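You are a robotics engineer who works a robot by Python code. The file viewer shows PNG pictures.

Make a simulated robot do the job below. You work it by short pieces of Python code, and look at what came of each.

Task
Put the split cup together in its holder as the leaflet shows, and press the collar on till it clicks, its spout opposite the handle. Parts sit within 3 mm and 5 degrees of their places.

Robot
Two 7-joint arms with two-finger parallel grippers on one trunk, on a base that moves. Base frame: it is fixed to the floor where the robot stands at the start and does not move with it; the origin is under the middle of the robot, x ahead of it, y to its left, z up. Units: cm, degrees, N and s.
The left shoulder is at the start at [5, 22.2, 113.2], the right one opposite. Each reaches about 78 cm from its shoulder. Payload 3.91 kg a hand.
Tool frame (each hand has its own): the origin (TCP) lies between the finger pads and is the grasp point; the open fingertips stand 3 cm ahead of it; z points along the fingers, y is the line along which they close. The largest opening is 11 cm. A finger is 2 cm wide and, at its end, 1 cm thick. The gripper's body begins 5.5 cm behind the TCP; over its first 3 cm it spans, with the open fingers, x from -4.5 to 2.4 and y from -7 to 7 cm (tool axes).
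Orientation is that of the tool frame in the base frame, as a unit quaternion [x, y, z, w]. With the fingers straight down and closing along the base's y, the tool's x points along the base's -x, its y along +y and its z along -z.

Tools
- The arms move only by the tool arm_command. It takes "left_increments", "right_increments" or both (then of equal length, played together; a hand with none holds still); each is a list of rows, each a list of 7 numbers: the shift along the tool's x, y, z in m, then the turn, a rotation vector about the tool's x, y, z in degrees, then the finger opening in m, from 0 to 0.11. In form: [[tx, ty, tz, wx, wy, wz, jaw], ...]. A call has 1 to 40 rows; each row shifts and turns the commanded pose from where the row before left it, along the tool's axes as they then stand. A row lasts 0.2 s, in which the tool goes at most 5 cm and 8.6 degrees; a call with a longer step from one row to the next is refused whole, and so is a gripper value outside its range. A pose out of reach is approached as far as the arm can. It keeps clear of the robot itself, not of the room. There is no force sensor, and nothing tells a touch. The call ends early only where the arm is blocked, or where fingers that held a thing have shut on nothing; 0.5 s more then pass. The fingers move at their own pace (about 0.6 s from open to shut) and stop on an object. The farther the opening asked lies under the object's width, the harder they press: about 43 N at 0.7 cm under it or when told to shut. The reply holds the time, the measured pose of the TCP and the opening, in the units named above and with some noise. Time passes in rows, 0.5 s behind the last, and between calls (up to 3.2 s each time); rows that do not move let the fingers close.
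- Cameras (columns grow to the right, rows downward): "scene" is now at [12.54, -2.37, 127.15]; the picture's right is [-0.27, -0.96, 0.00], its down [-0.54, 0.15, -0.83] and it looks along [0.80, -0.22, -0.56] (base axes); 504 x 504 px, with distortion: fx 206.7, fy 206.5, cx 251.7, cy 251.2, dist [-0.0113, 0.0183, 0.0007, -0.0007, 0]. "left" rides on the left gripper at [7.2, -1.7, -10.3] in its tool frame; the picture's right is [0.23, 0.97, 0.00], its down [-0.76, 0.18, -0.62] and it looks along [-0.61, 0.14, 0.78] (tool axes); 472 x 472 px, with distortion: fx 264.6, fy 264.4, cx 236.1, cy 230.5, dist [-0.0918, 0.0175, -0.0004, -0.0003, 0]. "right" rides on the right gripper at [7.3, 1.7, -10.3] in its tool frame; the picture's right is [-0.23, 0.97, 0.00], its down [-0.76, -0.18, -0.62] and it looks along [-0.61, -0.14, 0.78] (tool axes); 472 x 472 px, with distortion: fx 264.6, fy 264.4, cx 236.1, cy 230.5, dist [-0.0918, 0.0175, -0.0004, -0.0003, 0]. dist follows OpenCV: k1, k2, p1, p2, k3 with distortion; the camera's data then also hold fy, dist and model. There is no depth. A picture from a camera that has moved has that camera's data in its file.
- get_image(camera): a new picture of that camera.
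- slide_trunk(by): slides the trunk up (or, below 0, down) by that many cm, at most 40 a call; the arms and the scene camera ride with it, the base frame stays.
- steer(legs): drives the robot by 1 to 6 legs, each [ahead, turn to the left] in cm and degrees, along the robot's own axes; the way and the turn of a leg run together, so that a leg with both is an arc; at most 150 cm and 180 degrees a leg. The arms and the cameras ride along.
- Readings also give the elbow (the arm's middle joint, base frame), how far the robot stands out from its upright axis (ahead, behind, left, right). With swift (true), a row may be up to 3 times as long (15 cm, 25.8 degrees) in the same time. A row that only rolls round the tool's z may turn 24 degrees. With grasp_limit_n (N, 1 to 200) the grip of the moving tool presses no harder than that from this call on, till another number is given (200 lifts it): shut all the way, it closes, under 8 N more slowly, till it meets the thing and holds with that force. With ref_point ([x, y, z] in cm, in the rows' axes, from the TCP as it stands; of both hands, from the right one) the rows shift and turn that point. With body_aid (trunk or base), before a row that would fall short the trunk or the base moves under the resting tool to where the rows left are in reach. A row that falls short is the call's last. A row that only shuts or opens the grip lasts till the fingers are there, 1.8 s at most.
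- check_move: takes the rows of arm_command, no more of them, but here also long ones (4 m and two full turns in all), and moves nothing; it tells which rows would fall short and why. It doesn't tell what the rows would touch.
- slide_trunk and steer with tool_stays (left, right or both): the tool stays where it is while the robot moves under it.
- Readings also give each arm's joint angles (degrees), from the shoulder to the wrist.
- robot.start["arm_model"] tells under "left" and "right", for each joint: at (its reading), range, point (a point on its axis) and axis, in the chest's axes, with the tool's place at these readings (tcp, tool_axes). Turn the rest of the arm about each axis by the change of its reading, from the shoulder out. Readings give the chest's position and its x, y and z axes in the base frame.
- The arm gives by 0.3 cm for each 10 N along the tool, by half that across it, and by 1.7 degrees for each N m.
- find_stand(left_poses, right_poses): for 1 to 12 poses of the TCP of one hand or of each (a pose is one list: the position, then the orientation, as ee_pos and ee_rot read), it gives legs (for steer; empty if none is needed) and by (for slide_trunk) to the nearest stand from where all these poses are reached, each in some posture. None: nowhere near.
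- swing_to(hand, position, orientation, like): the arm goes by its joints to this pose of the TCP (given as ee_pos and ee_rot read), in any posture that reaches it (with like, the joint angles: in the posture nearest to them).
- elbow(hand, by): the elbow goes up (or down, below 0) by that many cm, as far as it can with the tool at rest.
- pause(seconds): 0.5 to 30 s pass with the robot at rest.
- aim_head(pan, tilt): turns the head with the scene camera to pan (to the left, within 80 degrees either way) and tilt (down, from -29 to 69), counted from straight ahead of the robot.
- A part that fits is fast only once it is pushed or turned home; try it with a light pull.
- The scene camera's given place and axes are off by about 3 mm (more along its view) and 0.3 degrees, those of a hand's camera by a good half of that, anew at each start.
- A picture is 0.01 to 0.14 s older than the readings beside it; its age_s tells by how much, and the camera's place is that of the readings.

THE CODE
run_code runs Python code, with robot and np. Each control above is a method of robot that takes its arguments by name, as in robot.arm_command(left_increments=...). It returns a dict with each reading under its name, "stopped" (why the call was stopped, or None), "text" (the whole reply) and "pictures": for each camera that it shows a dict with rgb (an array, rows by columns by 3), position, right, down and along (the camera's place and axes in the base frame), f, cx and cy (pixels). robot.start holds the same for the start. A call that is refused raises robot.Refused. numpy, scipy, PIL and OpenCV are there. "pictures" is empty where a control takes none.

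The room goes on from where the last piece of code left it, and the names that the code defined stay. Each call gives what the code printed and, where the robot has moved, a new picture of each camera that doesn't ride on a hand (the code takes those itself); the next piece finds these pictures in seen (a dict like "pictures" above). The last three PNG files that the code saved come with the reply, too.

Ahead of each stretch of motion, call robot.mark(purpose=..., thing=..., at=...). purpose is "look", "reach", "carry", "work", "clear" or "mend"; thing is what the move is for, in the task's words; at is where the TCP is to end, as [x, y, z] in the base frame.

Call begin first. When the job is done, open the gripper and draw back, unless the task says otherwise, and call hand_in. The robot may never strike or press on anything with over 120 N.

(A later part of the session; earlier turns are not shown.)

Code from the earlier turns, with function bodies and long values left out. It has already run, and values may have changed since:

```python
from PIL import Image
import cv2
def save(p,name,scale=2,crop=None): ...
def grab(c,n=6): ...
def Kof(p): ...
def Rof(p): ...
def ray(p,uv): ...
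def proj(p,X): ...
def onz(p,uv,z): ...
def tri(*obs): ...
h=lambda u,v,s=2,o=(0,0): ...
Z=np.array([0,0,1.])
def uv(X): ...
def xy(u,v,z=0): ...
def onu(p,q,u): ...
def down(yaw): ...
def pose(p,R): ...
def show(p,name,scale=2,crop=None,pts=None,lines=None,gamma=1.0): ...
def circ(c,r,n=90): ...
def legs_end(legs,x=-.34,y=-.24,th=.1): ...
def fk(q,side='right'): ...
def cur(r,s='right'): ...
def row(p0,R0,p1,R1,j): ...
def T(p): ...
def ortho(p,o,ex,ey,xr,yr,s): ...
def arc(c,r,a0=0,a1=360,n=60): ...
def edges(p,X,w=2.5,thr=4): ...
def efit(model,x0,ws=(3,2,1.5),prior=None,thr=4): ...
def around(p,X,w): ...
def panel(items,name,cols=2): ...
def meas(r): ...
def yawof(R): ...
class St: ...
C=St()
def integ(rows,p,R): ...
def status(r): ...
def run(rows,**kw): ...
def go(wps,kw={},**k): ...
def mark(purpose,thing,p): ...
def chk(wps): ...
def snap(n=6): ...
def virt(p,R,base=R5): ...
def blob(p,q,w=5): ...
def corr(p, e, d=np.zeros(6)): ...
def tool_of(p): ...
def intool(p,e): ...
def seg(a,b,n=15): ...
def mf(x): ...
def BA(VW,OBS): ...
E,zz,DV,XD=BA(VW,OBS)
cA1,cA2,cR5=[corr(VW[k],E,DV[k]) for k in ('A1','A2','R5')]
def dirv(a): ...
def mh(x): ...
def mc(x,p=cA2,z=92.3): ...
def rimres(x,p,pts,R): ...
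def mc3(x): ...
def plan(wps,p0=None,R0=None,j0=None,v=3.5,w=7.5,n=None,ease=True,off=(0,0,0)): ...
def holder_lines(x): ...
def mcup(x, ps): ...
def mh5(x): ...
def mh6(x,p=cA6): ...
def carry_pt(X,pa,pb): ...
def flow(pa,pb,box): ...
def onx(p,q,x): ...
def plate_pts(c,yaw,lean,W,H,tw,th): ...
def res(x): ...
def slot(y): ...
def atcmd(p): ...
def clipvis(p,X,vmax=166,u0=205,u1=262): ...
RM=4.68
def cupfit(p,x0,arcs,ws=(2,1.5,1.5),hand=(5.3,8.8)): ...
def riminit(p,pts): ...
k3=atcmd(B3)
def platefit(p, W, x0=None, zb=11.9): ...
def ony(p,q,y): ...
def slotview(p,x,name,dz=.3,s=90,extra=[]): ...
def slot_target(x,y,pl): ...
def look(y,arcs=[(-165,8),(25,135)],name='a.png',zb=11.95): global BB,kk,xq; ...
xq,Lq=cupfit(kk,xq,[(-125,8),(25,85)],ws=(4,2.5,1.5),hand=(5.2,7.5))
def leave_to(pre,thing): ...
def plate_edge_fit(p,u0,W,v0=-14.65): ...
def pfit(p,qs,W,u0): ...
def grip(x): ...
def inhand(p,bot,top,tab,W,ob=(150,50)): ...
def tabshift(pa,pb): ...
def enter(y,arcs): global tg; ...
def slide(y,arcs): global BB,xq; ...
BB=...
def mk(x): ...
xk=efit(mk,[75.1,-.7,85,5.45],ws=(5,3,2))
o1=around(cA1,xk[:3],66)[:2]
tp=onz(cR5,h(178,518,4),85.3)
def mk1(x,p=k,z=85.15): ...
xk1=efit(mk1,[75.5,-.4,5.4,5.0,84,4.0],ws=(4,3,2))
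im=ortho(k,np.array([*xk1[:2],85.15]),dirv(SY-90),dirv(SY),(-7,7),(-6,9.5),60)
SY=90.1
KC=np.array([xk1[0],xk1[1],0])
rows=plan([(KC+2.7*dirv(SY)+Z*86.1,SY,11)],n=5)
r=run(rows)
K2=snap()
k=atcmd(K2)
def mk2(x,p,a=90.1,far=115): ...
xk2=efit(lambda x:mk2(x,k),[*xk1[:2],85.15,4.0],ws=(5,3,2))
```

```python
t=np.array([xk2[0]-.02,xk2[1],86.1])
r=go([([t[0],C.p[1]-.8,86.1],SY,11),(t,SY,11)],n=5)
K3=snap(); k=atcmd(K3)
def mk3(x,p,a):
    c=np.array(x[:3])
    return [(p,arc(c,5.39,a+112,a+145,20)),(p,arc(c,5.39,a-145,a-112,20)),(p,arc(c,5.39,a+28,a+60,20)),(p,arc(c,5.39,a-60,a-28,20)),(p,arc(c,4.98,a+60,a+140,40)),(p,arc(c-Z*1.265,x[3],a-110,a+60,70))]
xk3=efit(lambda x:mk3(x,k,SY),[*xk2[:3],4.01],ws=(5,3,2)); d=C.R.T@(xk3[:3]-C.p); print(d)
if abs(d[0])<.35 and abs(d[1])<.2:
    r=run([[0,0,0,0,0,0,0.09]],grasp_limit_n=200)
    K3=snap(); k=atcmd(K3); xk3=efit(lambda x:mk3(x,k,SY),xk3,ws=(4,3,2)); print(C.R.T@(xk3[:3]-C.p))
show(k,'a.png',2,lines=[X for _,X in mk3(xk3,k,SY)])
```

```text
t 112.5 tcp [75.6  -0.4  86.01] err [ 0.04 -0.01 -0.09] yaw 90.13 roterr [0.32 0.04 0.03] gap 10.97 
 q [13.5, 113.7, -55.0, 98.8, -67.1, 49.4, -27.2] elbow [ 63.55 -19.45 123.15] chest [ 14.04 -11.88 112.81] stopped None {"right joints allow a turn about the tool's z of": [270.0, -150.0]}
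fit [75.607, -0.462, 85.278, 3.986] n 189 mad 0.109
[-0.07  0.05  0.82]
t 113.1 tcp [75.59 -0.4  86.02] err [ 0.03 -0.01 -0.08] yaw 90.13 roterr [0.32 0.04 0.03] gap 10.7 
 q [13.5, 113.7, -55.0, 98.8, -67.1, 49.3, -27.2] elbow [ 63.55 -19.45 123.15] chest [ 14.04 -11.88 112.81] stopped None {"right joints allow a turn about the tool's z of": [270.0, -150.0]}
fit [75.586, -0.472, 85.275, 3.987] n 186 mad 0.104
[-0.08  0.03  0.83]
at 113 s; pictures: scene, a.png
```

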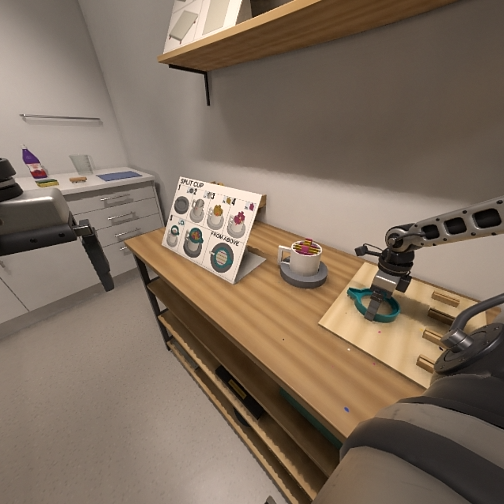

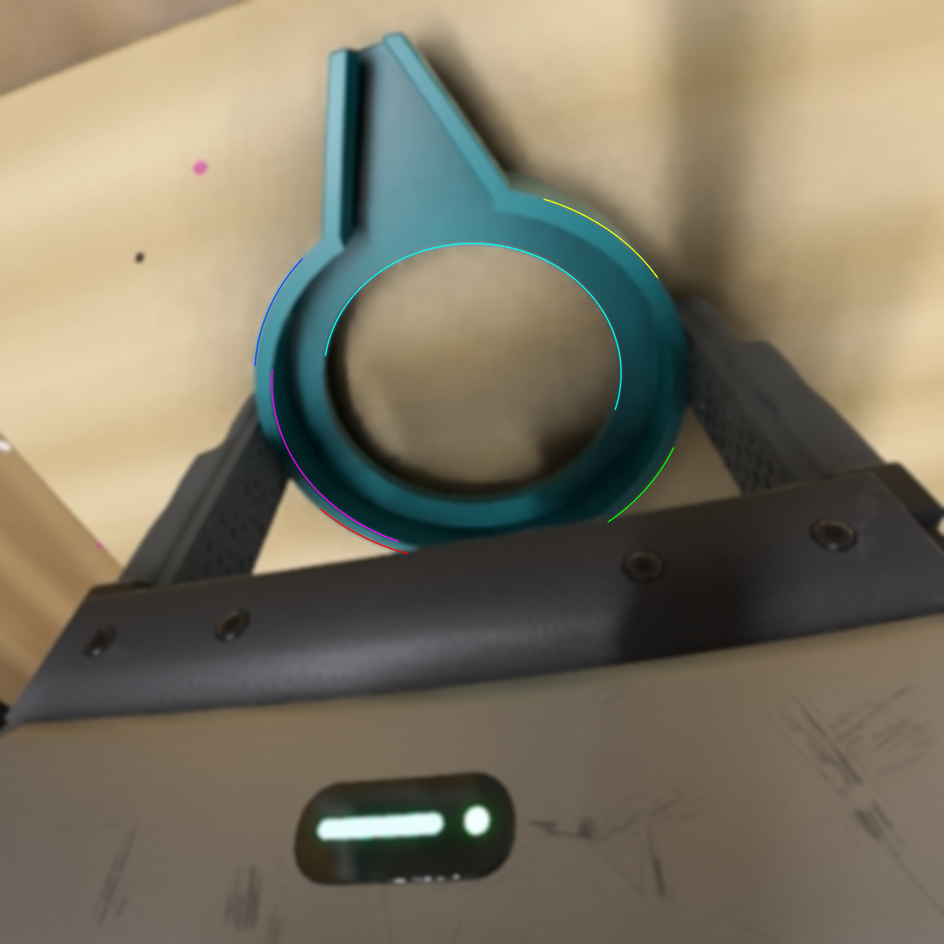

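```python
CC=np.array([76.3,23.25,0]); KY=106.1-180
wp=[([75.7,.8,92],72,9,2.2),([76,11,100.5],0,9),([76.3,21.8,100.3],-66,9),(CC+Z*98.3,KY,9,1.2)]
chk(wp+[(CC+Z*93,KY)])
mark('carry','collar',CC+Z*95.3)
r=go(wp,w=8.3)
K4=snap(); k=atcmd(K4); print(tool_of(K4)[0]-C.p); S11=T(grab('scene'))
xk4=efit(lambda x:mk3(x,k,KY),[*(C.p+C.R@[-.08,.03,.83]),3.99],ws=(3,2)); print(C.R.T@(xk4[:3]-C.p))
show(k,'a.png',3.6,(100,0,380,285),gamma=.8); show(S11,'b.png',7,(255,195,365,300))
```

```text
every row is in reach
t 118.1 tcp [76.34 23.27 98.32] err [0.04 0.02 0.02] yaw -74.01 roterr [ 0.11  0.2  -0.11] gap 10.7 
 q [-48.4, 136.0, 5.5, 58.0, -34.1, 70.0, 131.8] elbow [ 60.74   0.21 125.52] chest [ 14.04 -11.87 112.86] stopped None {"right joints allow a turn about the tool's z of": [50.0, -310.0]}
[ 0.05 -0.1   0.1 ]
fit [76.272, 23.306, 97.474, 3.962] n 176 mad 0.297
[-0.06  0.01  0.83]
at 118 s; pictures: scene, a.png, b.png
```

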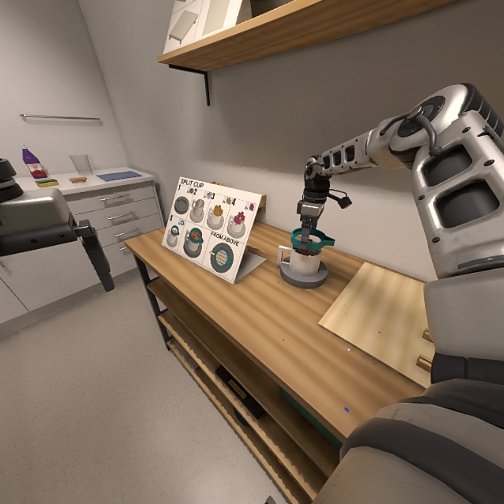

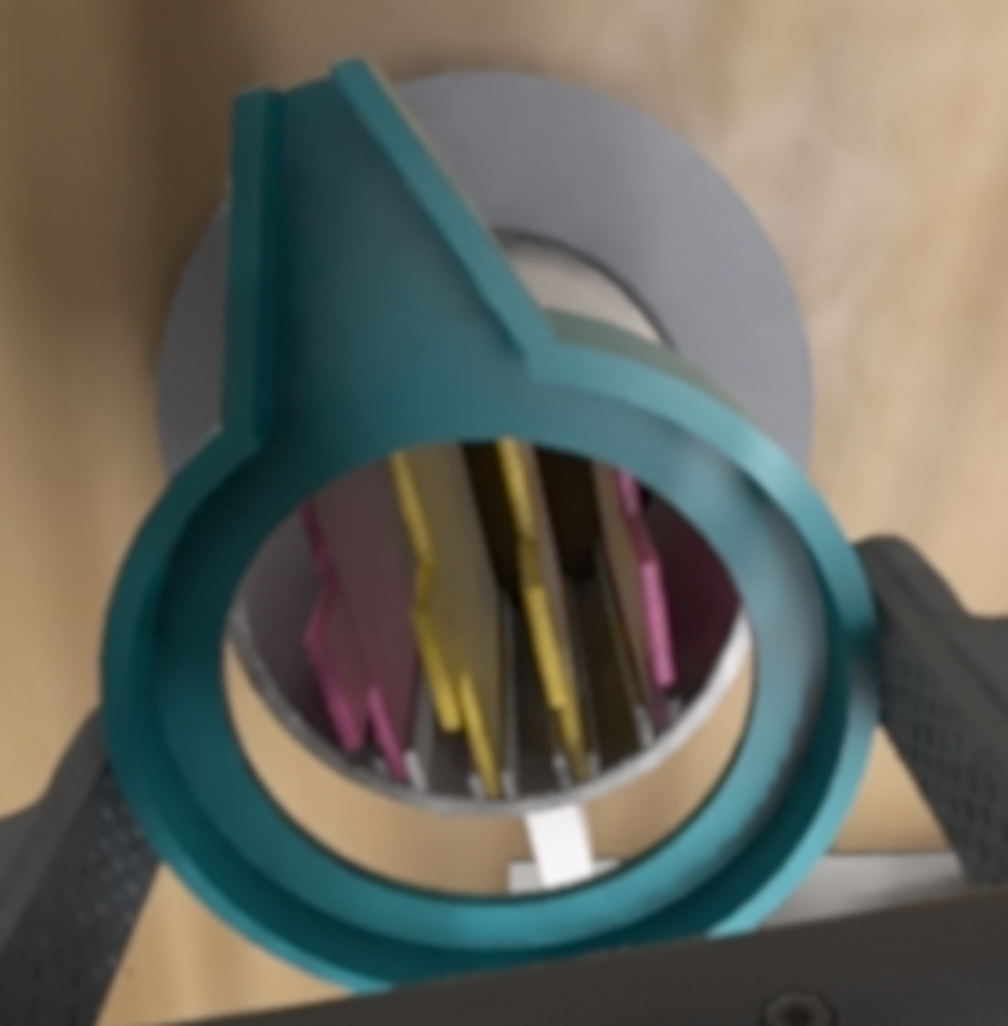

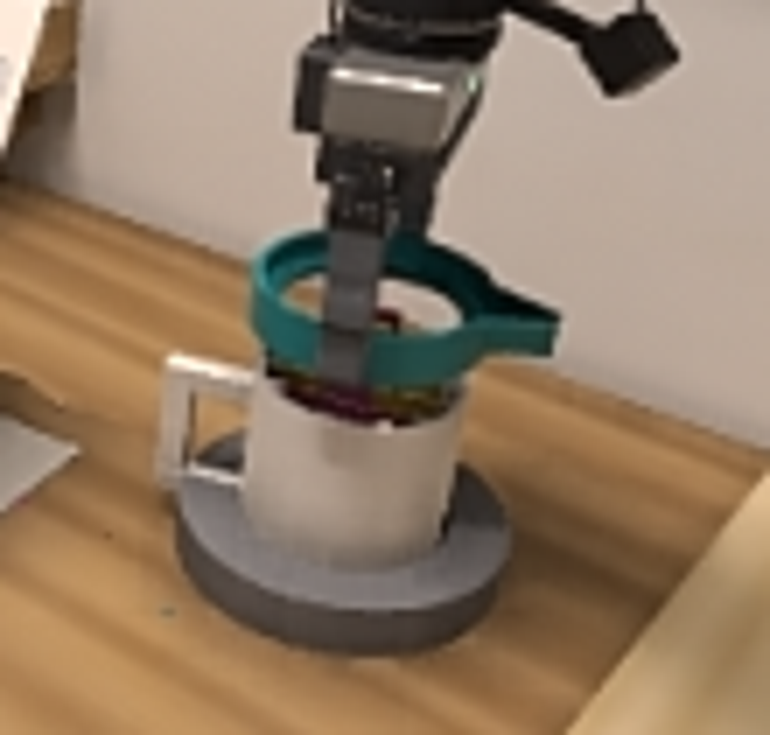

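```python
kb=atcmd(BB); hb=efit(lambda x:[(kb,arc(x,8.04,122,190)),(kb,arc(x,8.04,-10,85))],[*xq[:2],xq[2]-8],ws=(5,3,1.5)); dh=hb-xq[:3]; print('holder-rim',dh)
hb=efit(lambda x:[(k3,arc(x,8.04,122,210)),(k3,arc(x,8.04,-10,90))],[76.6,23,85],ws=(5,3,1.5)); print('holder-rim (first)',hb-[76.627,23.026,93.018])
def mcv(x,p,a=(50,160)):
    c=np.array(x[:3]); return [(p,arc(c,RM+.205,a[0],98,25)),(p,arc(c,RM+.205,121,a[1],20)),(p,arc(c,RM-.205,146,a[1],10)),(p,arc(c+dh,8.04,KY-95,KY-3,45)),(p,arc(c+dh,8.04,KY+48,KY+85,20))]
xv=efit(lambda x:mcv(x,k),[76.3,23.25,92.75],ws=(5,3,2,1.5))
def collarview(p,x,name):
    s=70; im=ortho(p,x[:3]-Z*.45,dirv(KY-90),dirv(KY),(-5.5,5.5),(-8,5),s)
    for yy in (-2.7,-.9,.9,2.7): cv2.line(im,(int(s*(5.5+yy)),0),(int(s*(5.5+yy)),13*s),(255,0,0),1)
    im2=ortho(p,C.p+C.R@[-.07,.02,.83],dirv(KY-90),dirv(KY),(-3,3),(-4,9),s); cv2.line(im2,(3*s,0),(3*s,13*s),(255,0,0),1)
    n=min(len(im),len(im2)); Image.fromarray(np.hstack([im[:n],im2[:n]])).save(name)
collarview(k,xv,'a.png'); show(k,'b.png',3.6,(100,0,380,285),gamma=.8,lines=[X for _,X in mcv(xv,k)])
print('cup - collar',xv-xk4[:3])
```

```text
fit [76.311, 23.182, 84.554] n 110 mad 0.118
holder-rim [-0.04 -0.22 -7.95]
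fit [76.529, 22.98, 85.019] n 120 mad 0.1
holder-rim (first) [-0.1  -0.05 -8.  ]
fit [76.44, 23.407, 92.405] n 85 mad 0.38
cup - collar [ 0.17  0.1  -5.07]
at 118 s; pictures: a.png, b.png
```

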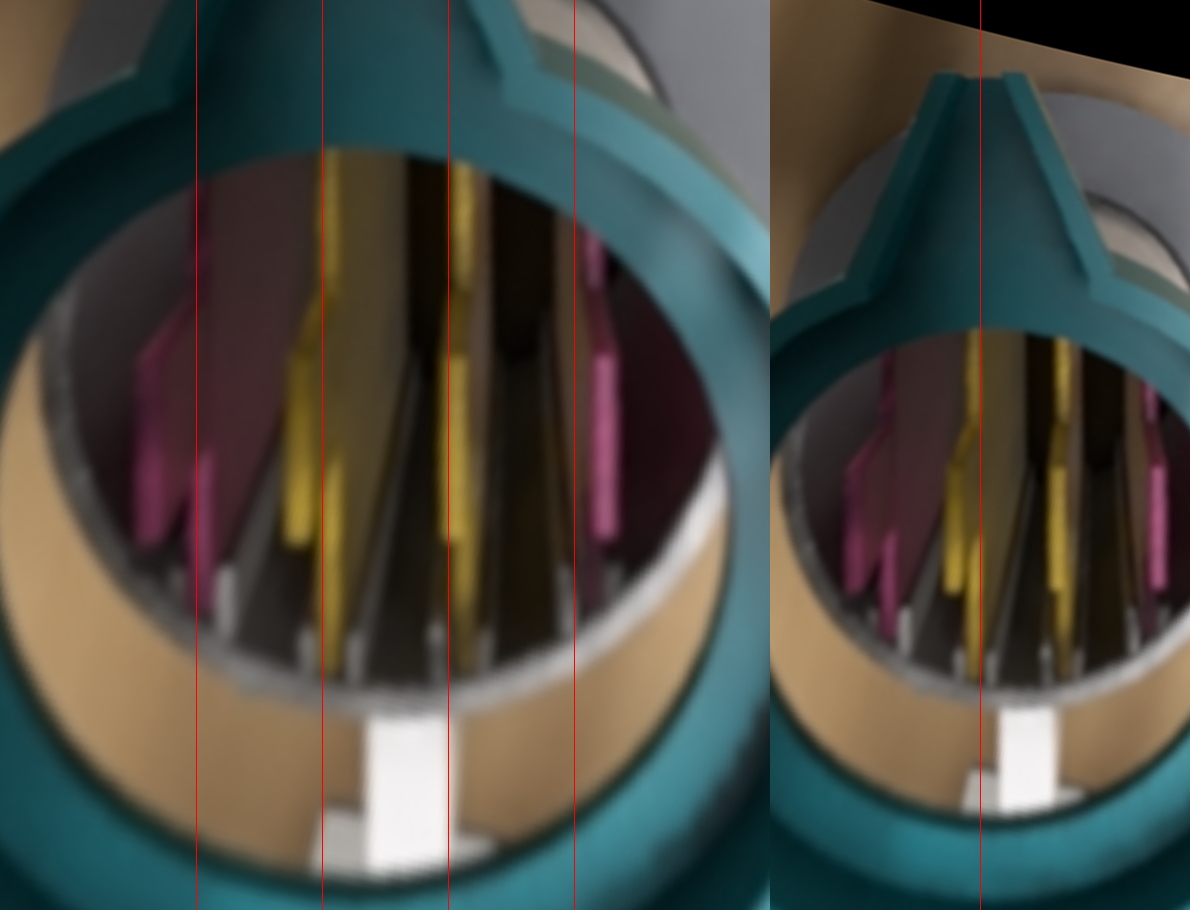

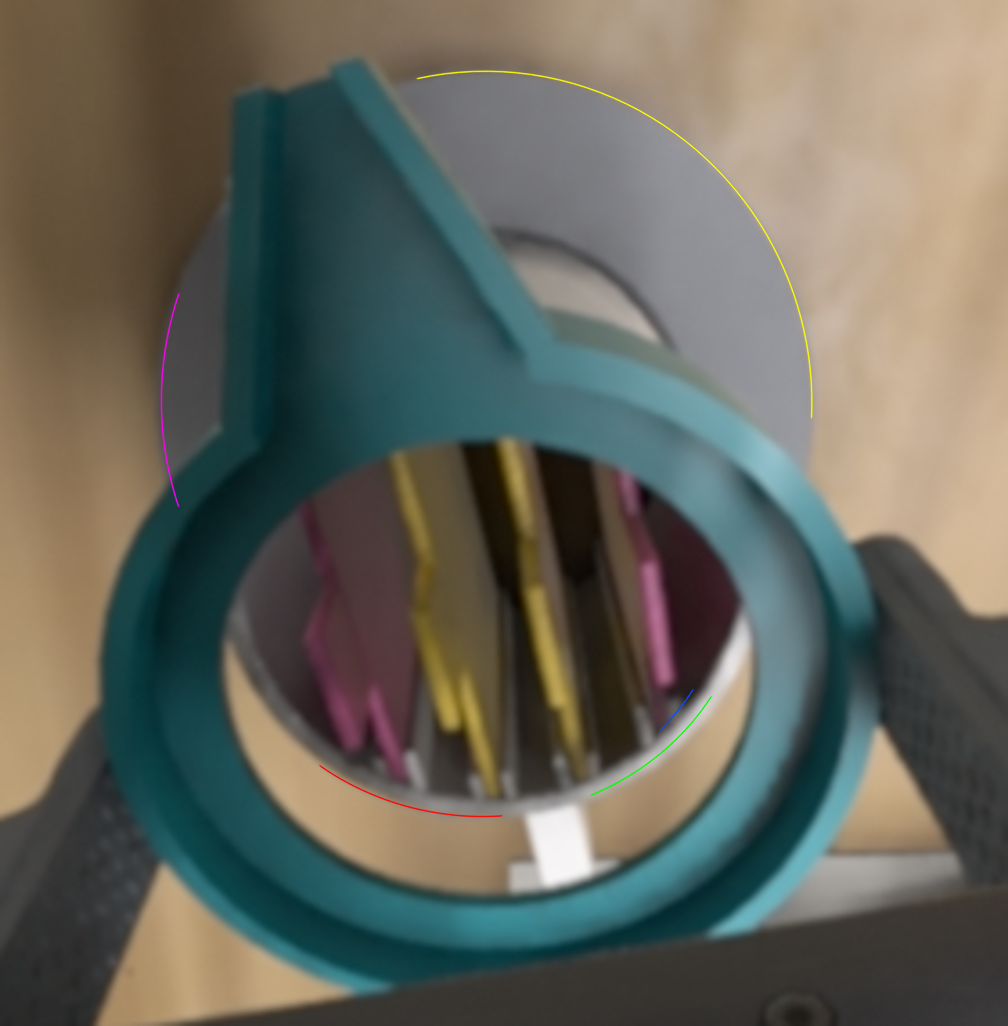

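```python
def mcv(x,p,a=(22,172)):
    c=np.array(x[:3]); hc=np.array([x[3],x[4],x[2]-7.98])
    return [(p,arc(c,RM+.205,a[0],60,20)),(p,arc(c,RM+.205,75,98,12)),(p,arc(c,RM+.205,121,a[1],25)),(p,arc(c,RM-.205,150,a[1],12)),(p,arc(hc,8.04,KY-5,KY+95,45)),(p,arc(hc,8.04,KY-85,KY-50,20))]
xv=efit(lambda x:mcv(x,k),[76.3,23.2,92.8,76.4,23.2],ws=(4,3,2,1.5))
collarview(k,xv,'a.png'); show(k,'b.png',3.6,(100,0,380,285),gamma=.8,lines=[X for _,X in mcv(xv,k)]+[seg(xv[:3]+Z*1.75+y*dirv(KY-90)+1.07*dirv(KY),xv[:3]+Z*1.75+y*dirv(KY-90)-1.07*dirv(KY)) for y in (-2.7,-.9,.9,2.7)])
print('cup - collar',xv[:3]-xk4[:3])
```

```text
fit [76.272, 23.19, 92.694, 76.424, 23.193] n 117 mad 0.125
cup - collar [ 0.   -0.12 -4.78]
at 118 s; pictures: a.png, b.png
```

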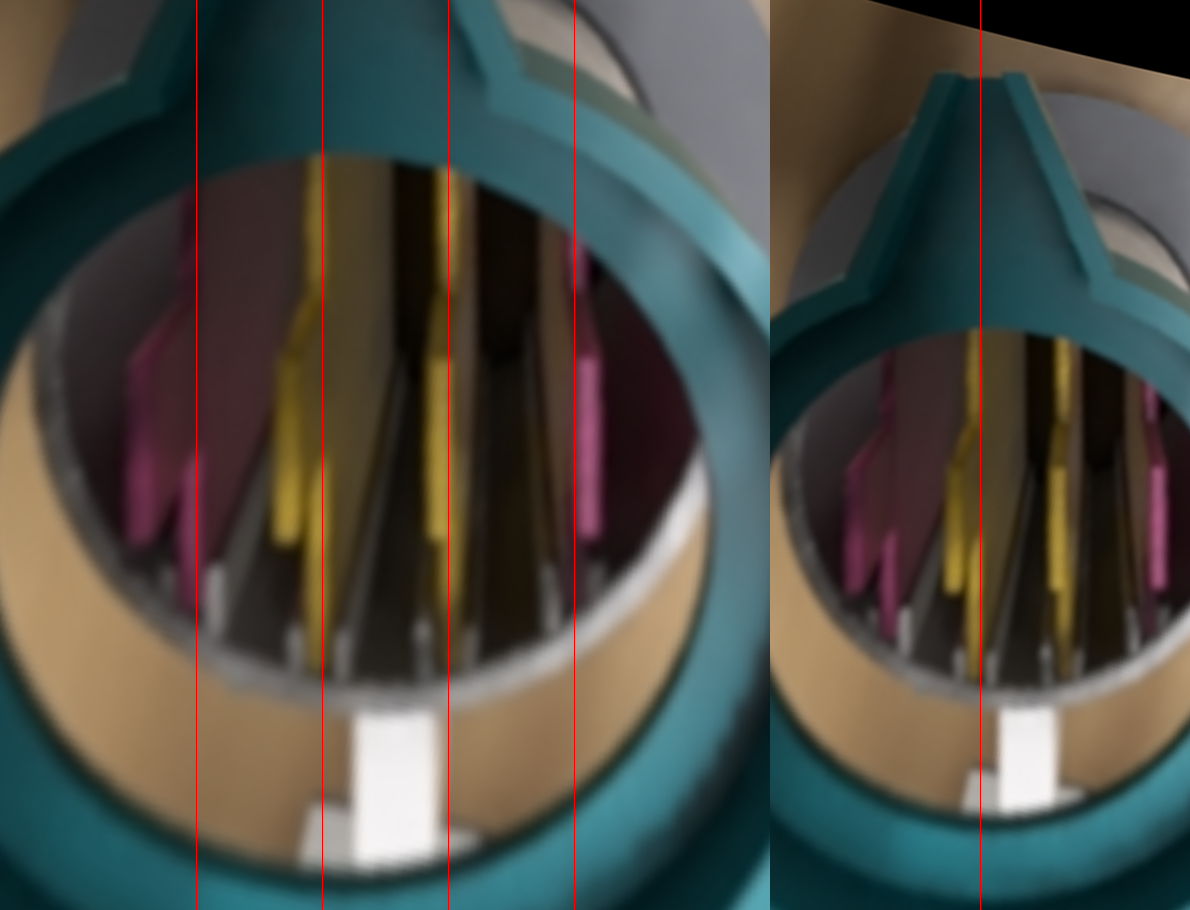

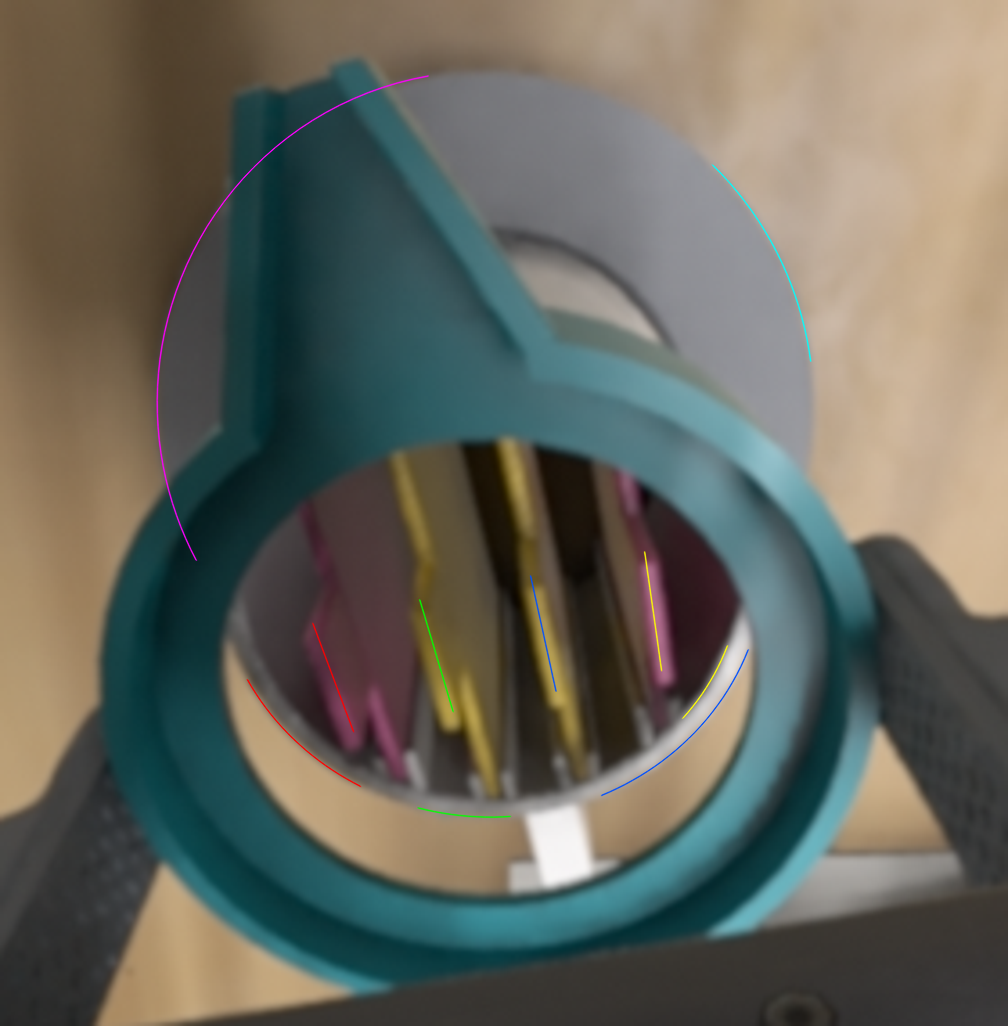

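```python
def mho(hc,p,a0=-85,a1=-8,b0=55,b1=78): return [(p,arc(hc,8.04,KY+a0,KY+a1,45)),(p,arc(hc,8.04,KY+b0,KY+b1,20))]
def mcv(x,p,a=(22,172)):
    c=np.array(x[:3]); hc=np.array([x[3],x[4],x[2]-7.98])
    return [(p,arc(c,RM+.205,a[0],60,20)),(p,arc(c,RM+.205,75,98,12)),(p,arc(c,RM+.205,121,a[1],25)),(p,arc(c,RM-.205,150,a[1],12))]+mho(hc,p)
xv=efit(lambda x:mcv(x,k),xv,ws=(3,2,1.5)); hv=efit(lambda x:mho(x,k),[xv[3],xv[4],xv[2]-7.98]); dcv=xv[:3]-hv; print(dcv)
KO=np.array([-.07,.02,.83])
d=xv[:3]-(C.p+C.R@KO); print(d)
r=go([(C.p+[d[0],d[1],d[2]+2.5+.3],C.R,9)],n=4)
K5=snap(); k=atcmd(K5); print(tool_of(K5)[0]-C.p)
hv5=efit(lambda x:mho(x,k),hv,ws=(4,3,1.5)); print('cup - collar top',hv5+dcv-(C.p+C.R@KO))
x5v=hv5+dcv
collarview(k,x5v,'a.png'); show(k,'b.png',3.6,(100,0,380,285),gamma=.8,lines=[X for _,X in mho(hv5,k)]+[arc(x5v,RM+.205,20,190),arc(x5v,RM-.205,20,190)])
```

```text
fit [76.275, 23.161, 92.725, 76.423, 23.205] n 133 mad 0.112
fit [76.421, 23.207, 84.775] n 65 mad 0.098
[-0.15 -0.05  7.95]
[ 0.01 -0.15 -4.75]
t 119.1 tcp [76.38 23.09 96.43] err [ 0.06 -0.01  0.08] yaw -73.85 roterr [0.06 0.1  0.05] gap 10.7 
 q [-50.2, 135.4, 5.4, 58.9, -34.1, 67.5, 131.6] elbow [ 60.97   0.23 125.14] chest [ 14.05 -11.88 112.86] stopped None {"right joints allow a turn about the tool's z of": [50.0, -310.0]}
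[ 0.08 -0.2   0.13]
fit [76.351, 23.272, 84.8] n 65 mad 0.101
cup - collar top [-0.07  0.06 -2.78]
at 119 s; pictures: scene, a.png, b.png
```

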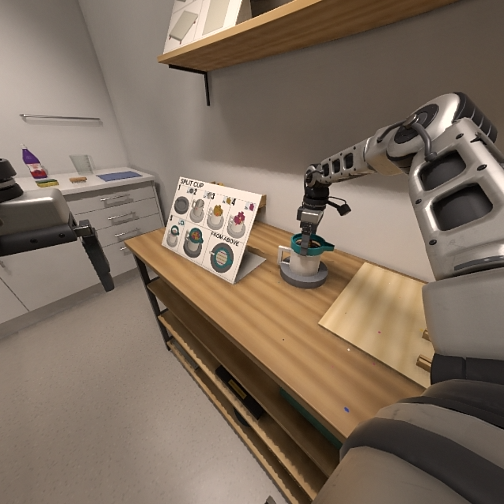

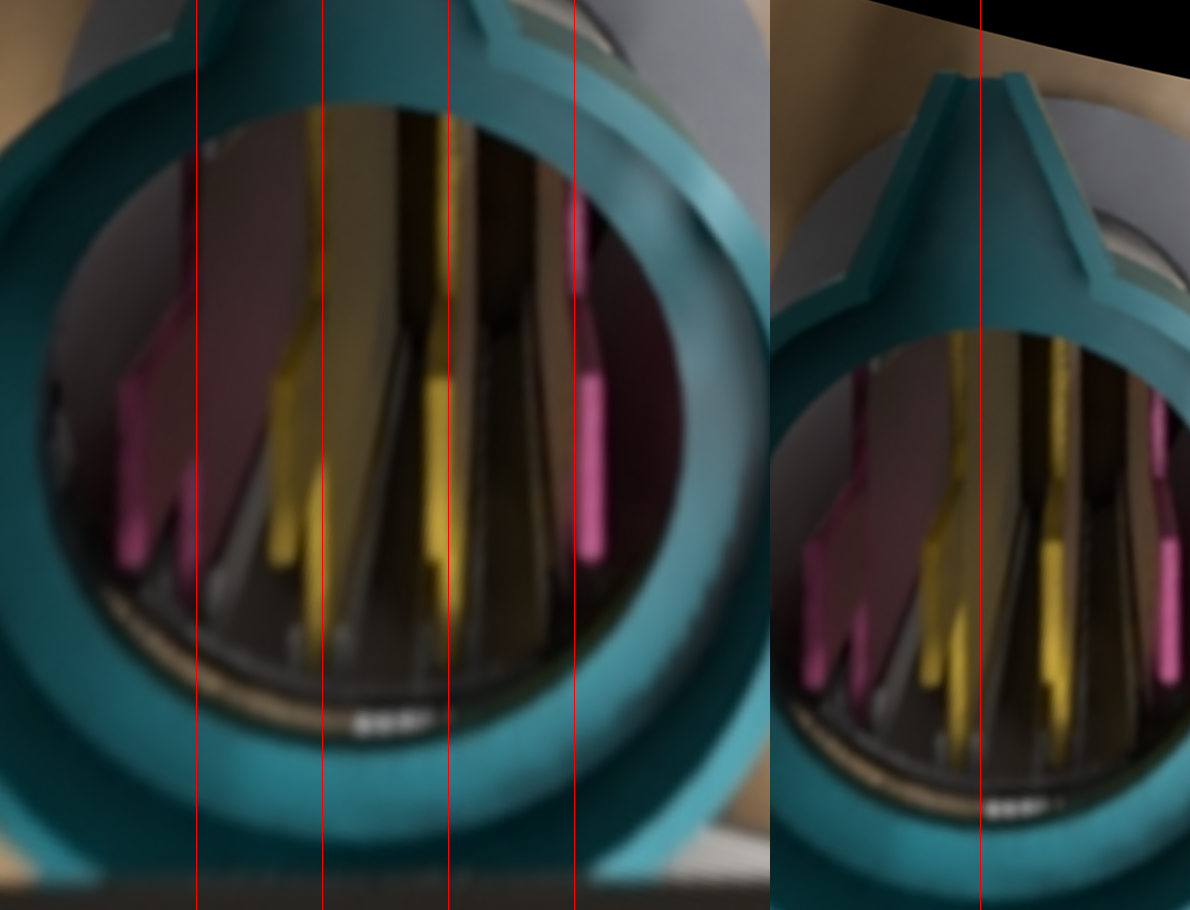

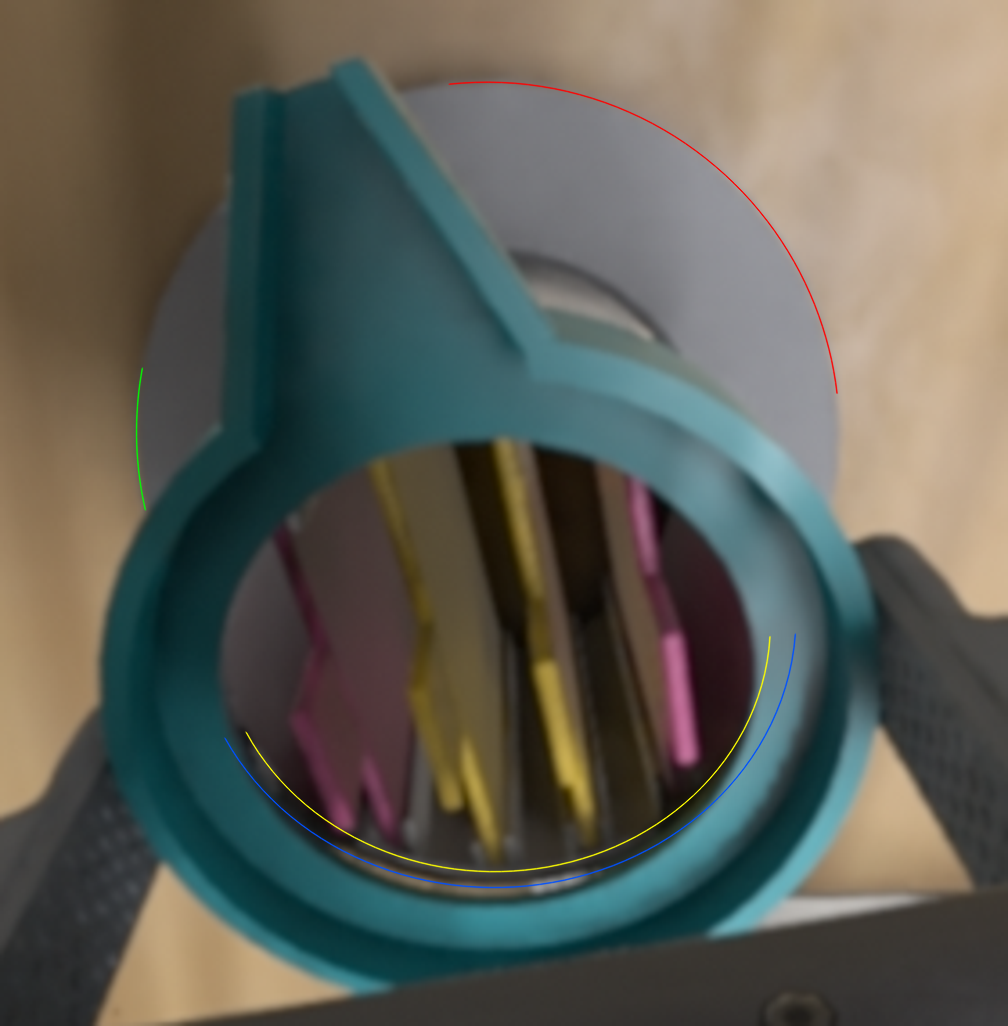

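```python
LOG=[]
def collar_state(name='b.png'):
    global hv5,KK,kc
    KK=snap(); k=atcmd(KK); 
    h0=hv5.copy(); h0[2]=84.8+0.1-(KK['tcp'][2]-C.p[2])
    hv5=efit(lambda x:mho(x,k,a1=-15),h0,ws=(5,3,1.5))
    f1=flow(K5,KK,(180,60,232,112))
    gap=(C.p+C.R@KO)[2]-(hv5+dcv)[2]
    print('cmd z %.2f'%C.p[2],'meas-cmd %.2f'%(KK['tcp'][2]-C.p[2]),'collar top over rim %.2f'%gap,'xy',(hv5+dcv-(C.p+C.R@KO))[:2],'collar px shift',f1)
    LOG.append((C.p[2],gap,KK)); show(k,name,3.6,(100,0,380,285),gamma=.8,lines=[X for _,X in mho(hv5,k,a1=-15)])
mark('work','collar',C.p-Z*1.3)
r=go([(C.p+[-.04,.03,-1.1],C.R,9)],n=4)
collar_state()
```

```text
t 120.3 tcp [76.3  23.12 95.3 ] err [ 0.02 -0.01  0.05] yaw -73.85 roterr [0.01 0.26 0.05] gap 10.7 
 q [-51.9, 135.4, 5.9, 58.7, -33.7, 66.2, 131.6] elbow [ 60.89   0.88 124.62] chest [ 14.04 -11.88 112.86] stopped None {"right joints allow a turn about the tool's z of": [50.0, -310.0]}
fit [76.372, 23.12, 84.805] n 65 mad 0.1
cmd z 95.25 meas-cmd 0.05 collar top over rim 1.67 xy [-0.01 -0.12] collar px shift [0.02 0.1 ]
at 120 s; pictures: scene, b.png
```

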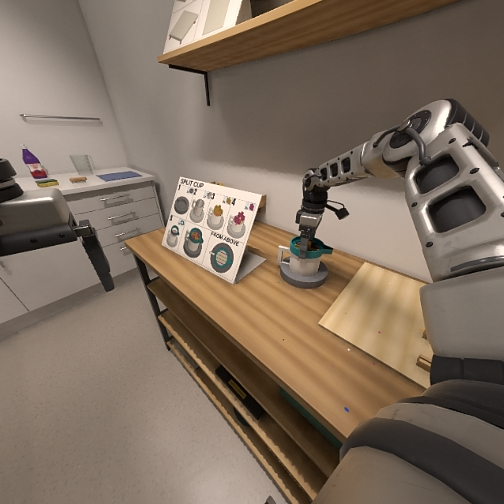

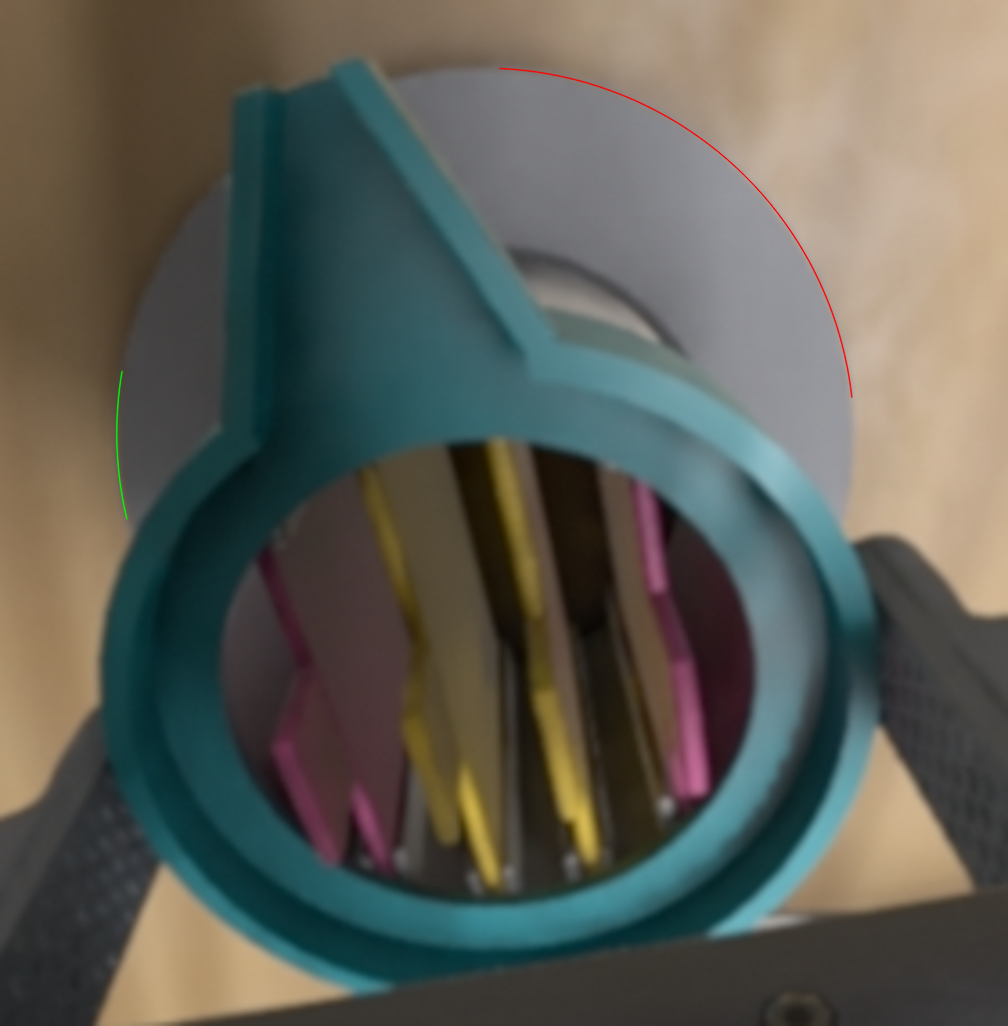

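```python
r=go([(C.p+[0,-.06,-.8],C.R,9)],n=4)
collar_state()
```

```text
t 121.4 tcp [76.32 23.11 95.15] err [0.05 0.04 0.7 ] yaw -73.85 roterr [0.21 0.14 0.05] gap 10.7 
 q [-52.2, 135.3, 5.9, 58.8, -33.7, 65.8, 131.5] elbow [ 60.74   0.98 124.19] chest [ 13.91 -12.06 112.86] stopped None {"right joints allow a turn about the tool's z of": [50.0, -310.0]}
fit [76.376, 23.095, 84.17] n 65 mad 0.097
cmd z 94.45 meas-cmd 0.70 collar top over rim 1.51 xy [-0.   -0.08] collar px shift [-0.54 -0.11]
at 121 s; pictures: scene, b.png
```

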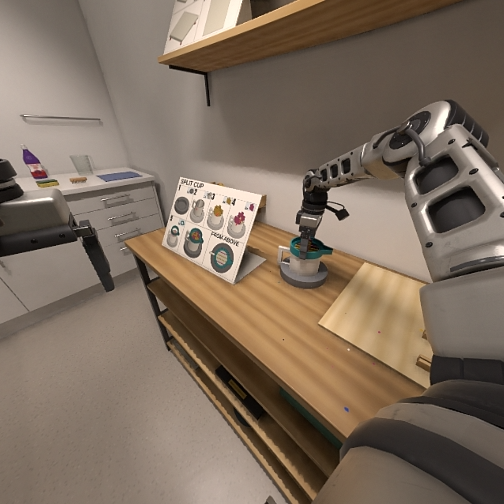

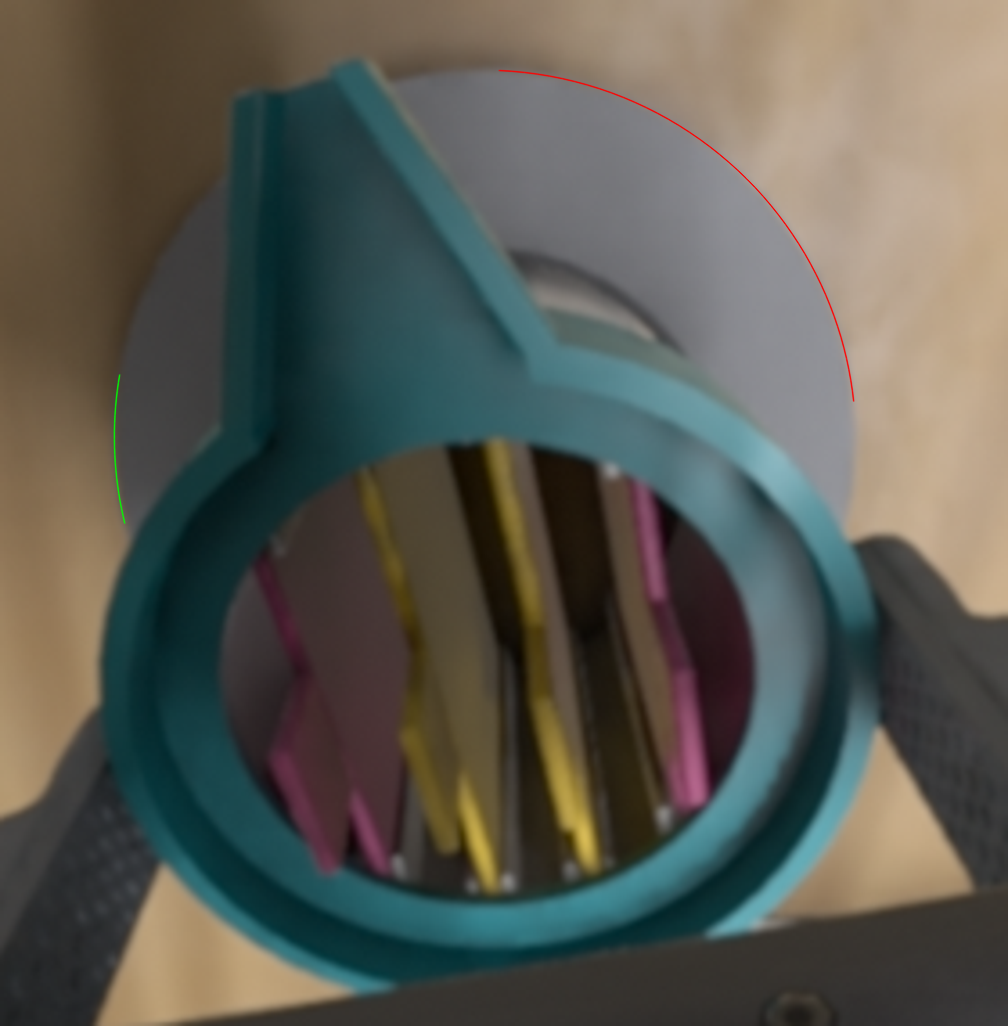

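```python
r=go([(C.p+[0,0,-.7],C.R,9)],n=3)
collar_state()
```

```text
t 122.2 tcp [76.3  23.1  95.14] err [0.03 0.03 1.39] yaw -73.77 roterr [0.37 0.19 0.13] gap 10.7 
 q [-52.4, 135.3, 6.0, 58.6, -33.6, 65.7, 131.4] elbow [ 60.8    1.02 124.27] chest [ 13.88 -12.14 112.79] stopped None {"right joints allow a turn about the tool's z of": [50.0, -310.0]}
fit [76.385, 23.064, 83.481] n 65 mad 0.098
cmd z 93.75 meas-cmd 1.39 collar top over rim 1.49 xy [ 0.   -0.11] collar px shift [-0.01  1.02]
at 122 s; pictures: scene, b.png
```

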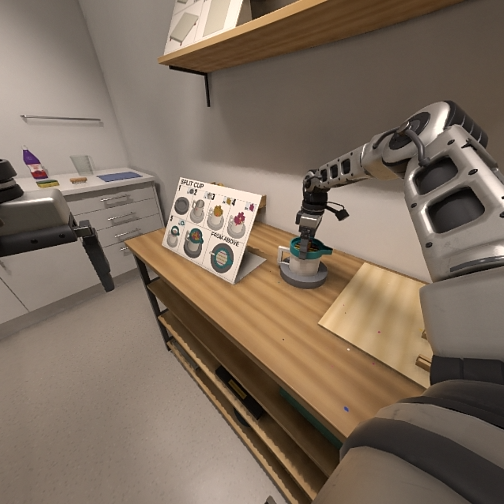

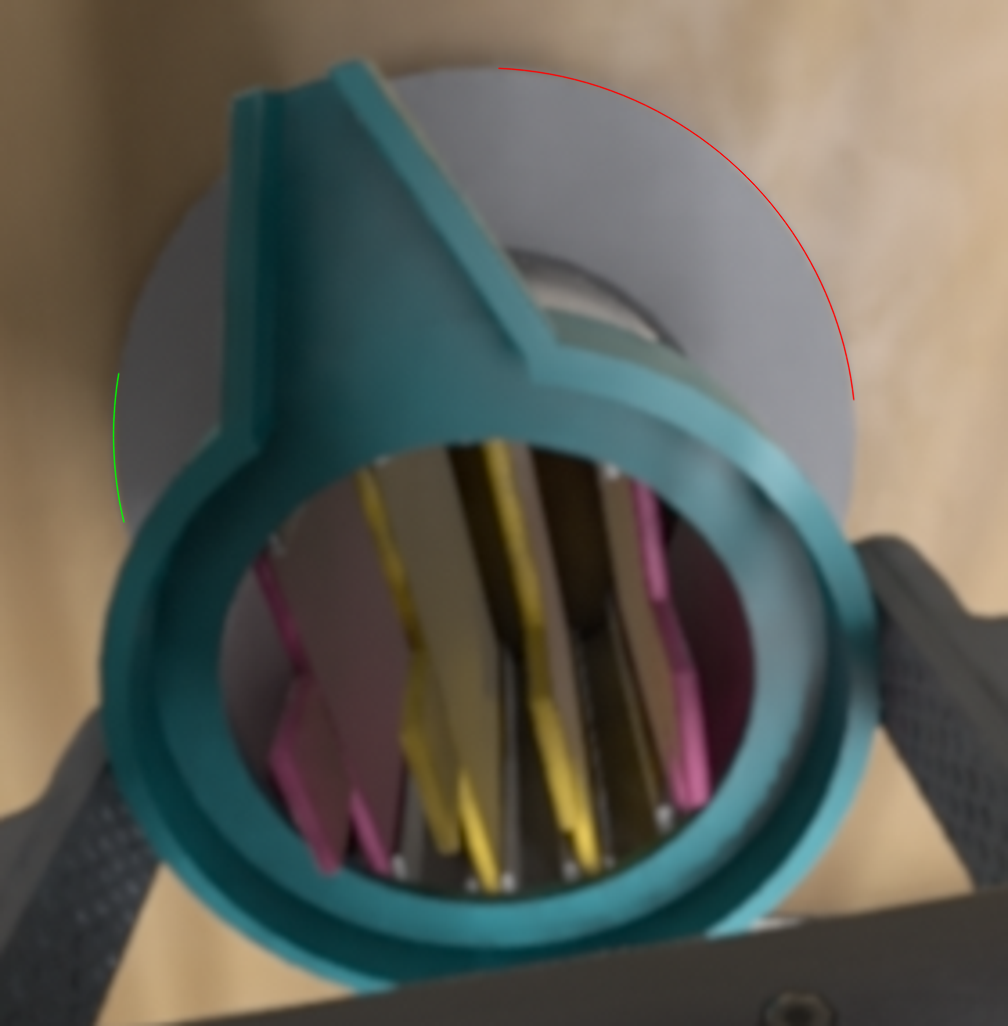

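```python
mark('work','collar (light pull)',[C.p[0],C.p[1],95.55])
r=go([([C.p[0],C.p[1],95.1],C.R,9,.6),([C.p[0],C.p[1],95.55],C.R,9,.25)],ease=False)
collar_state()
Kp=LOG[-3][2]
panel([dict(p=p,scale=4,crop=(160,115,310,260),gamma=.7) for p in (Kp,KK)],'a.png')
print('tabs',flow(Kp,KK,(205,175,270,235)),'pink',flow(Kp,KK,(275,150,298,215)))
```

```text
t 123.7 tcp [76.2  23.1  95.52] err [-0.08  0.03 -0.03] yaw -74.01 roterr [ 0.    0.   -0.11] gap 10.7 
 q [-51.0, 135.6, 5.1, 59.6, -33.8, 66.0, 132.0] elbow [ 60.65   0.51 124.71] chest [ 14.07 -11.96 112.84] stopped None {"right joints allow a turn about the tool's z of": [50.0, -310.0]}
fit [76.375, 23.205, 84.889] n 65 mad 0.102
cmd z 95.55 meas-cmd -0.03 collar top over rim 1.88 xy [-0.01  0.03] collar px shift [0.01 1.06]
tabs [0.01 0.03] pink [0.56 0.08]
at 124 s; pictures: scene, b.png, a.png
```

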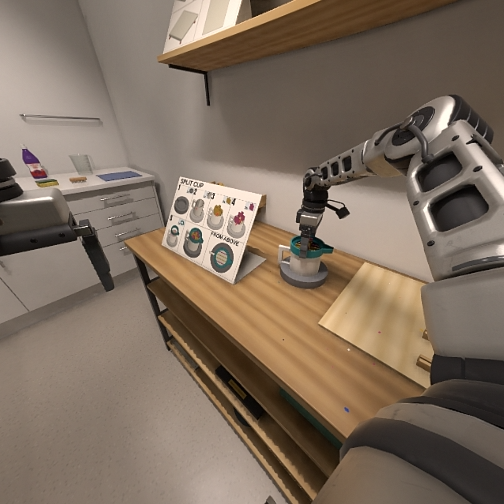

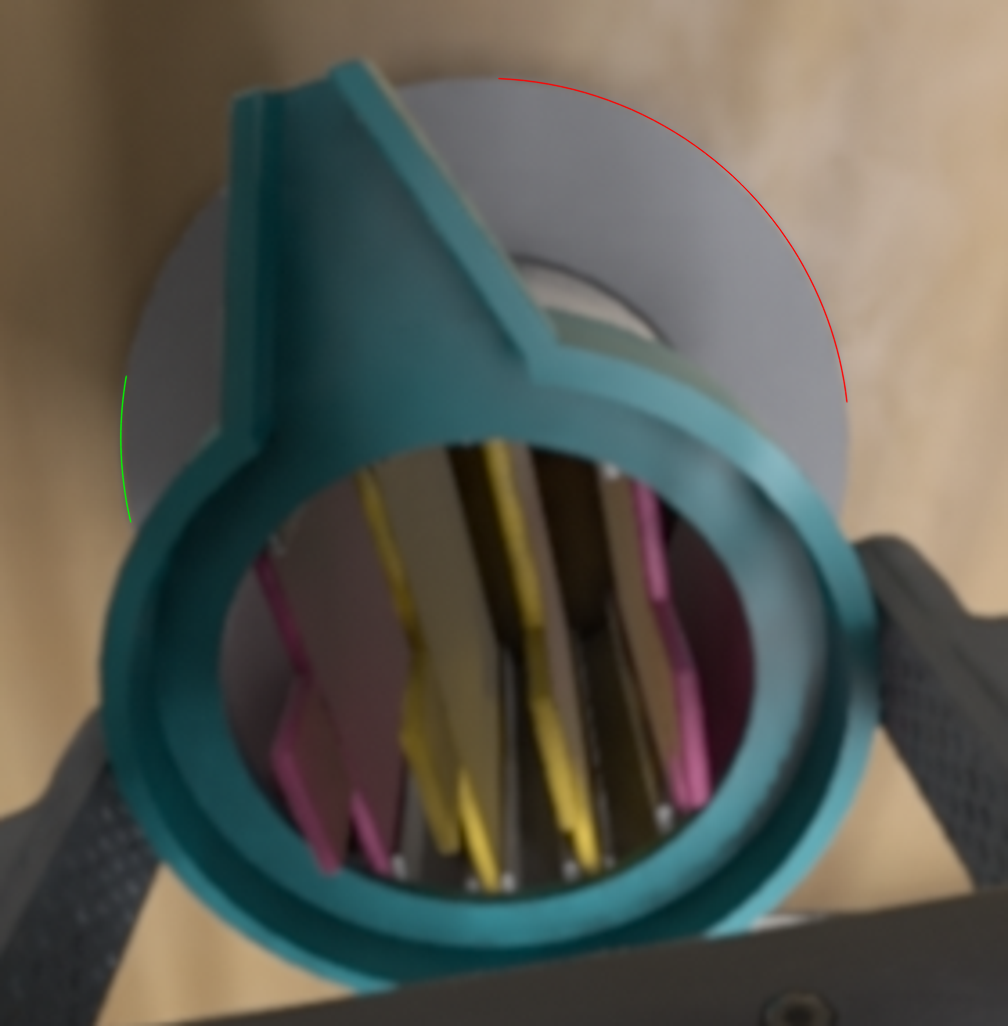

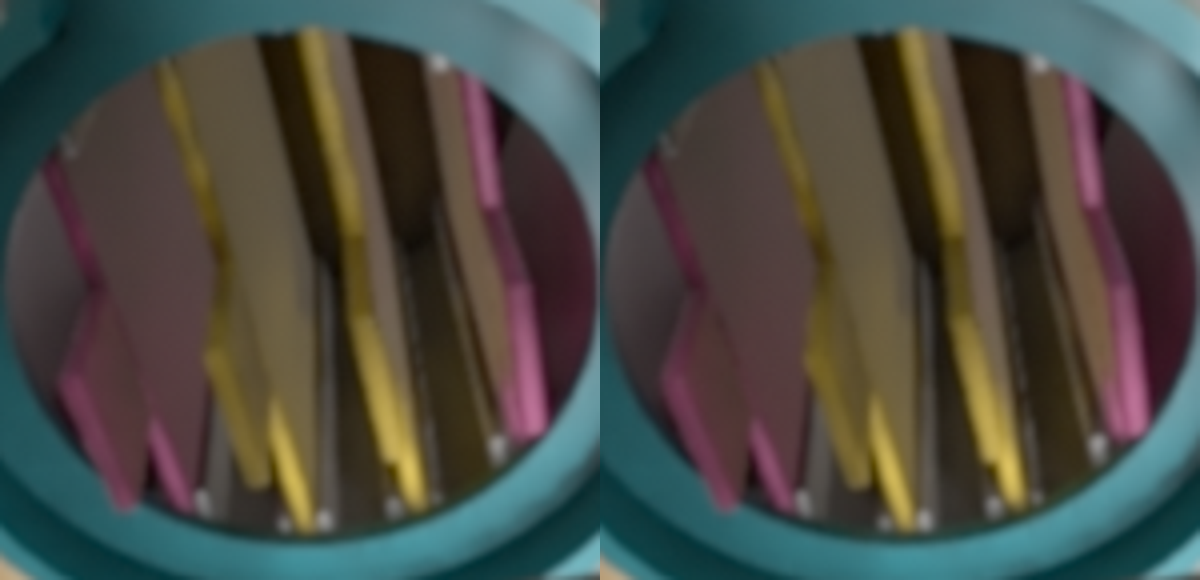

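```python
mark('clear','collar',[C.p[0],C.p[1],95.08])
r=run(plan([([C.p[0]+.04,C.p[1]+.03,95.08],C.R,9)],n=2)+[[0,0,0,0,0,0,0.11]])
collar_state()
print('tabs',flow(Kp,KK,(205,175,270,235)))
```

```text
t 124.4 tcp [76.22 23.17 95.17] err [-0.09  0.07  0.09] yaw -74.10 roterr [ 0.16  0.04 -0.2 ] gap 10.99 
 q [-51.6, 135.5, 5.4, 59.3, -33.6, 65.7, 131.8] elbow [ 61.07   0.74 124.51] chest [ 14.02 -11.98 112.85] stopped None {"right joints allow a turn about the tool's z of": [50.0, -310.0]}
fit [76.435, 23.138, 84.704] n 65 mad 0.087
cmd z 95.08 meas-cmd 0.09 collar top over rim 1.60 xy [ 0.01 -0.07] collar px shift [ 0.01 -0.79]
tabs [-0.54 -2.11]
at 124 s; pictures: scene, b.png
```

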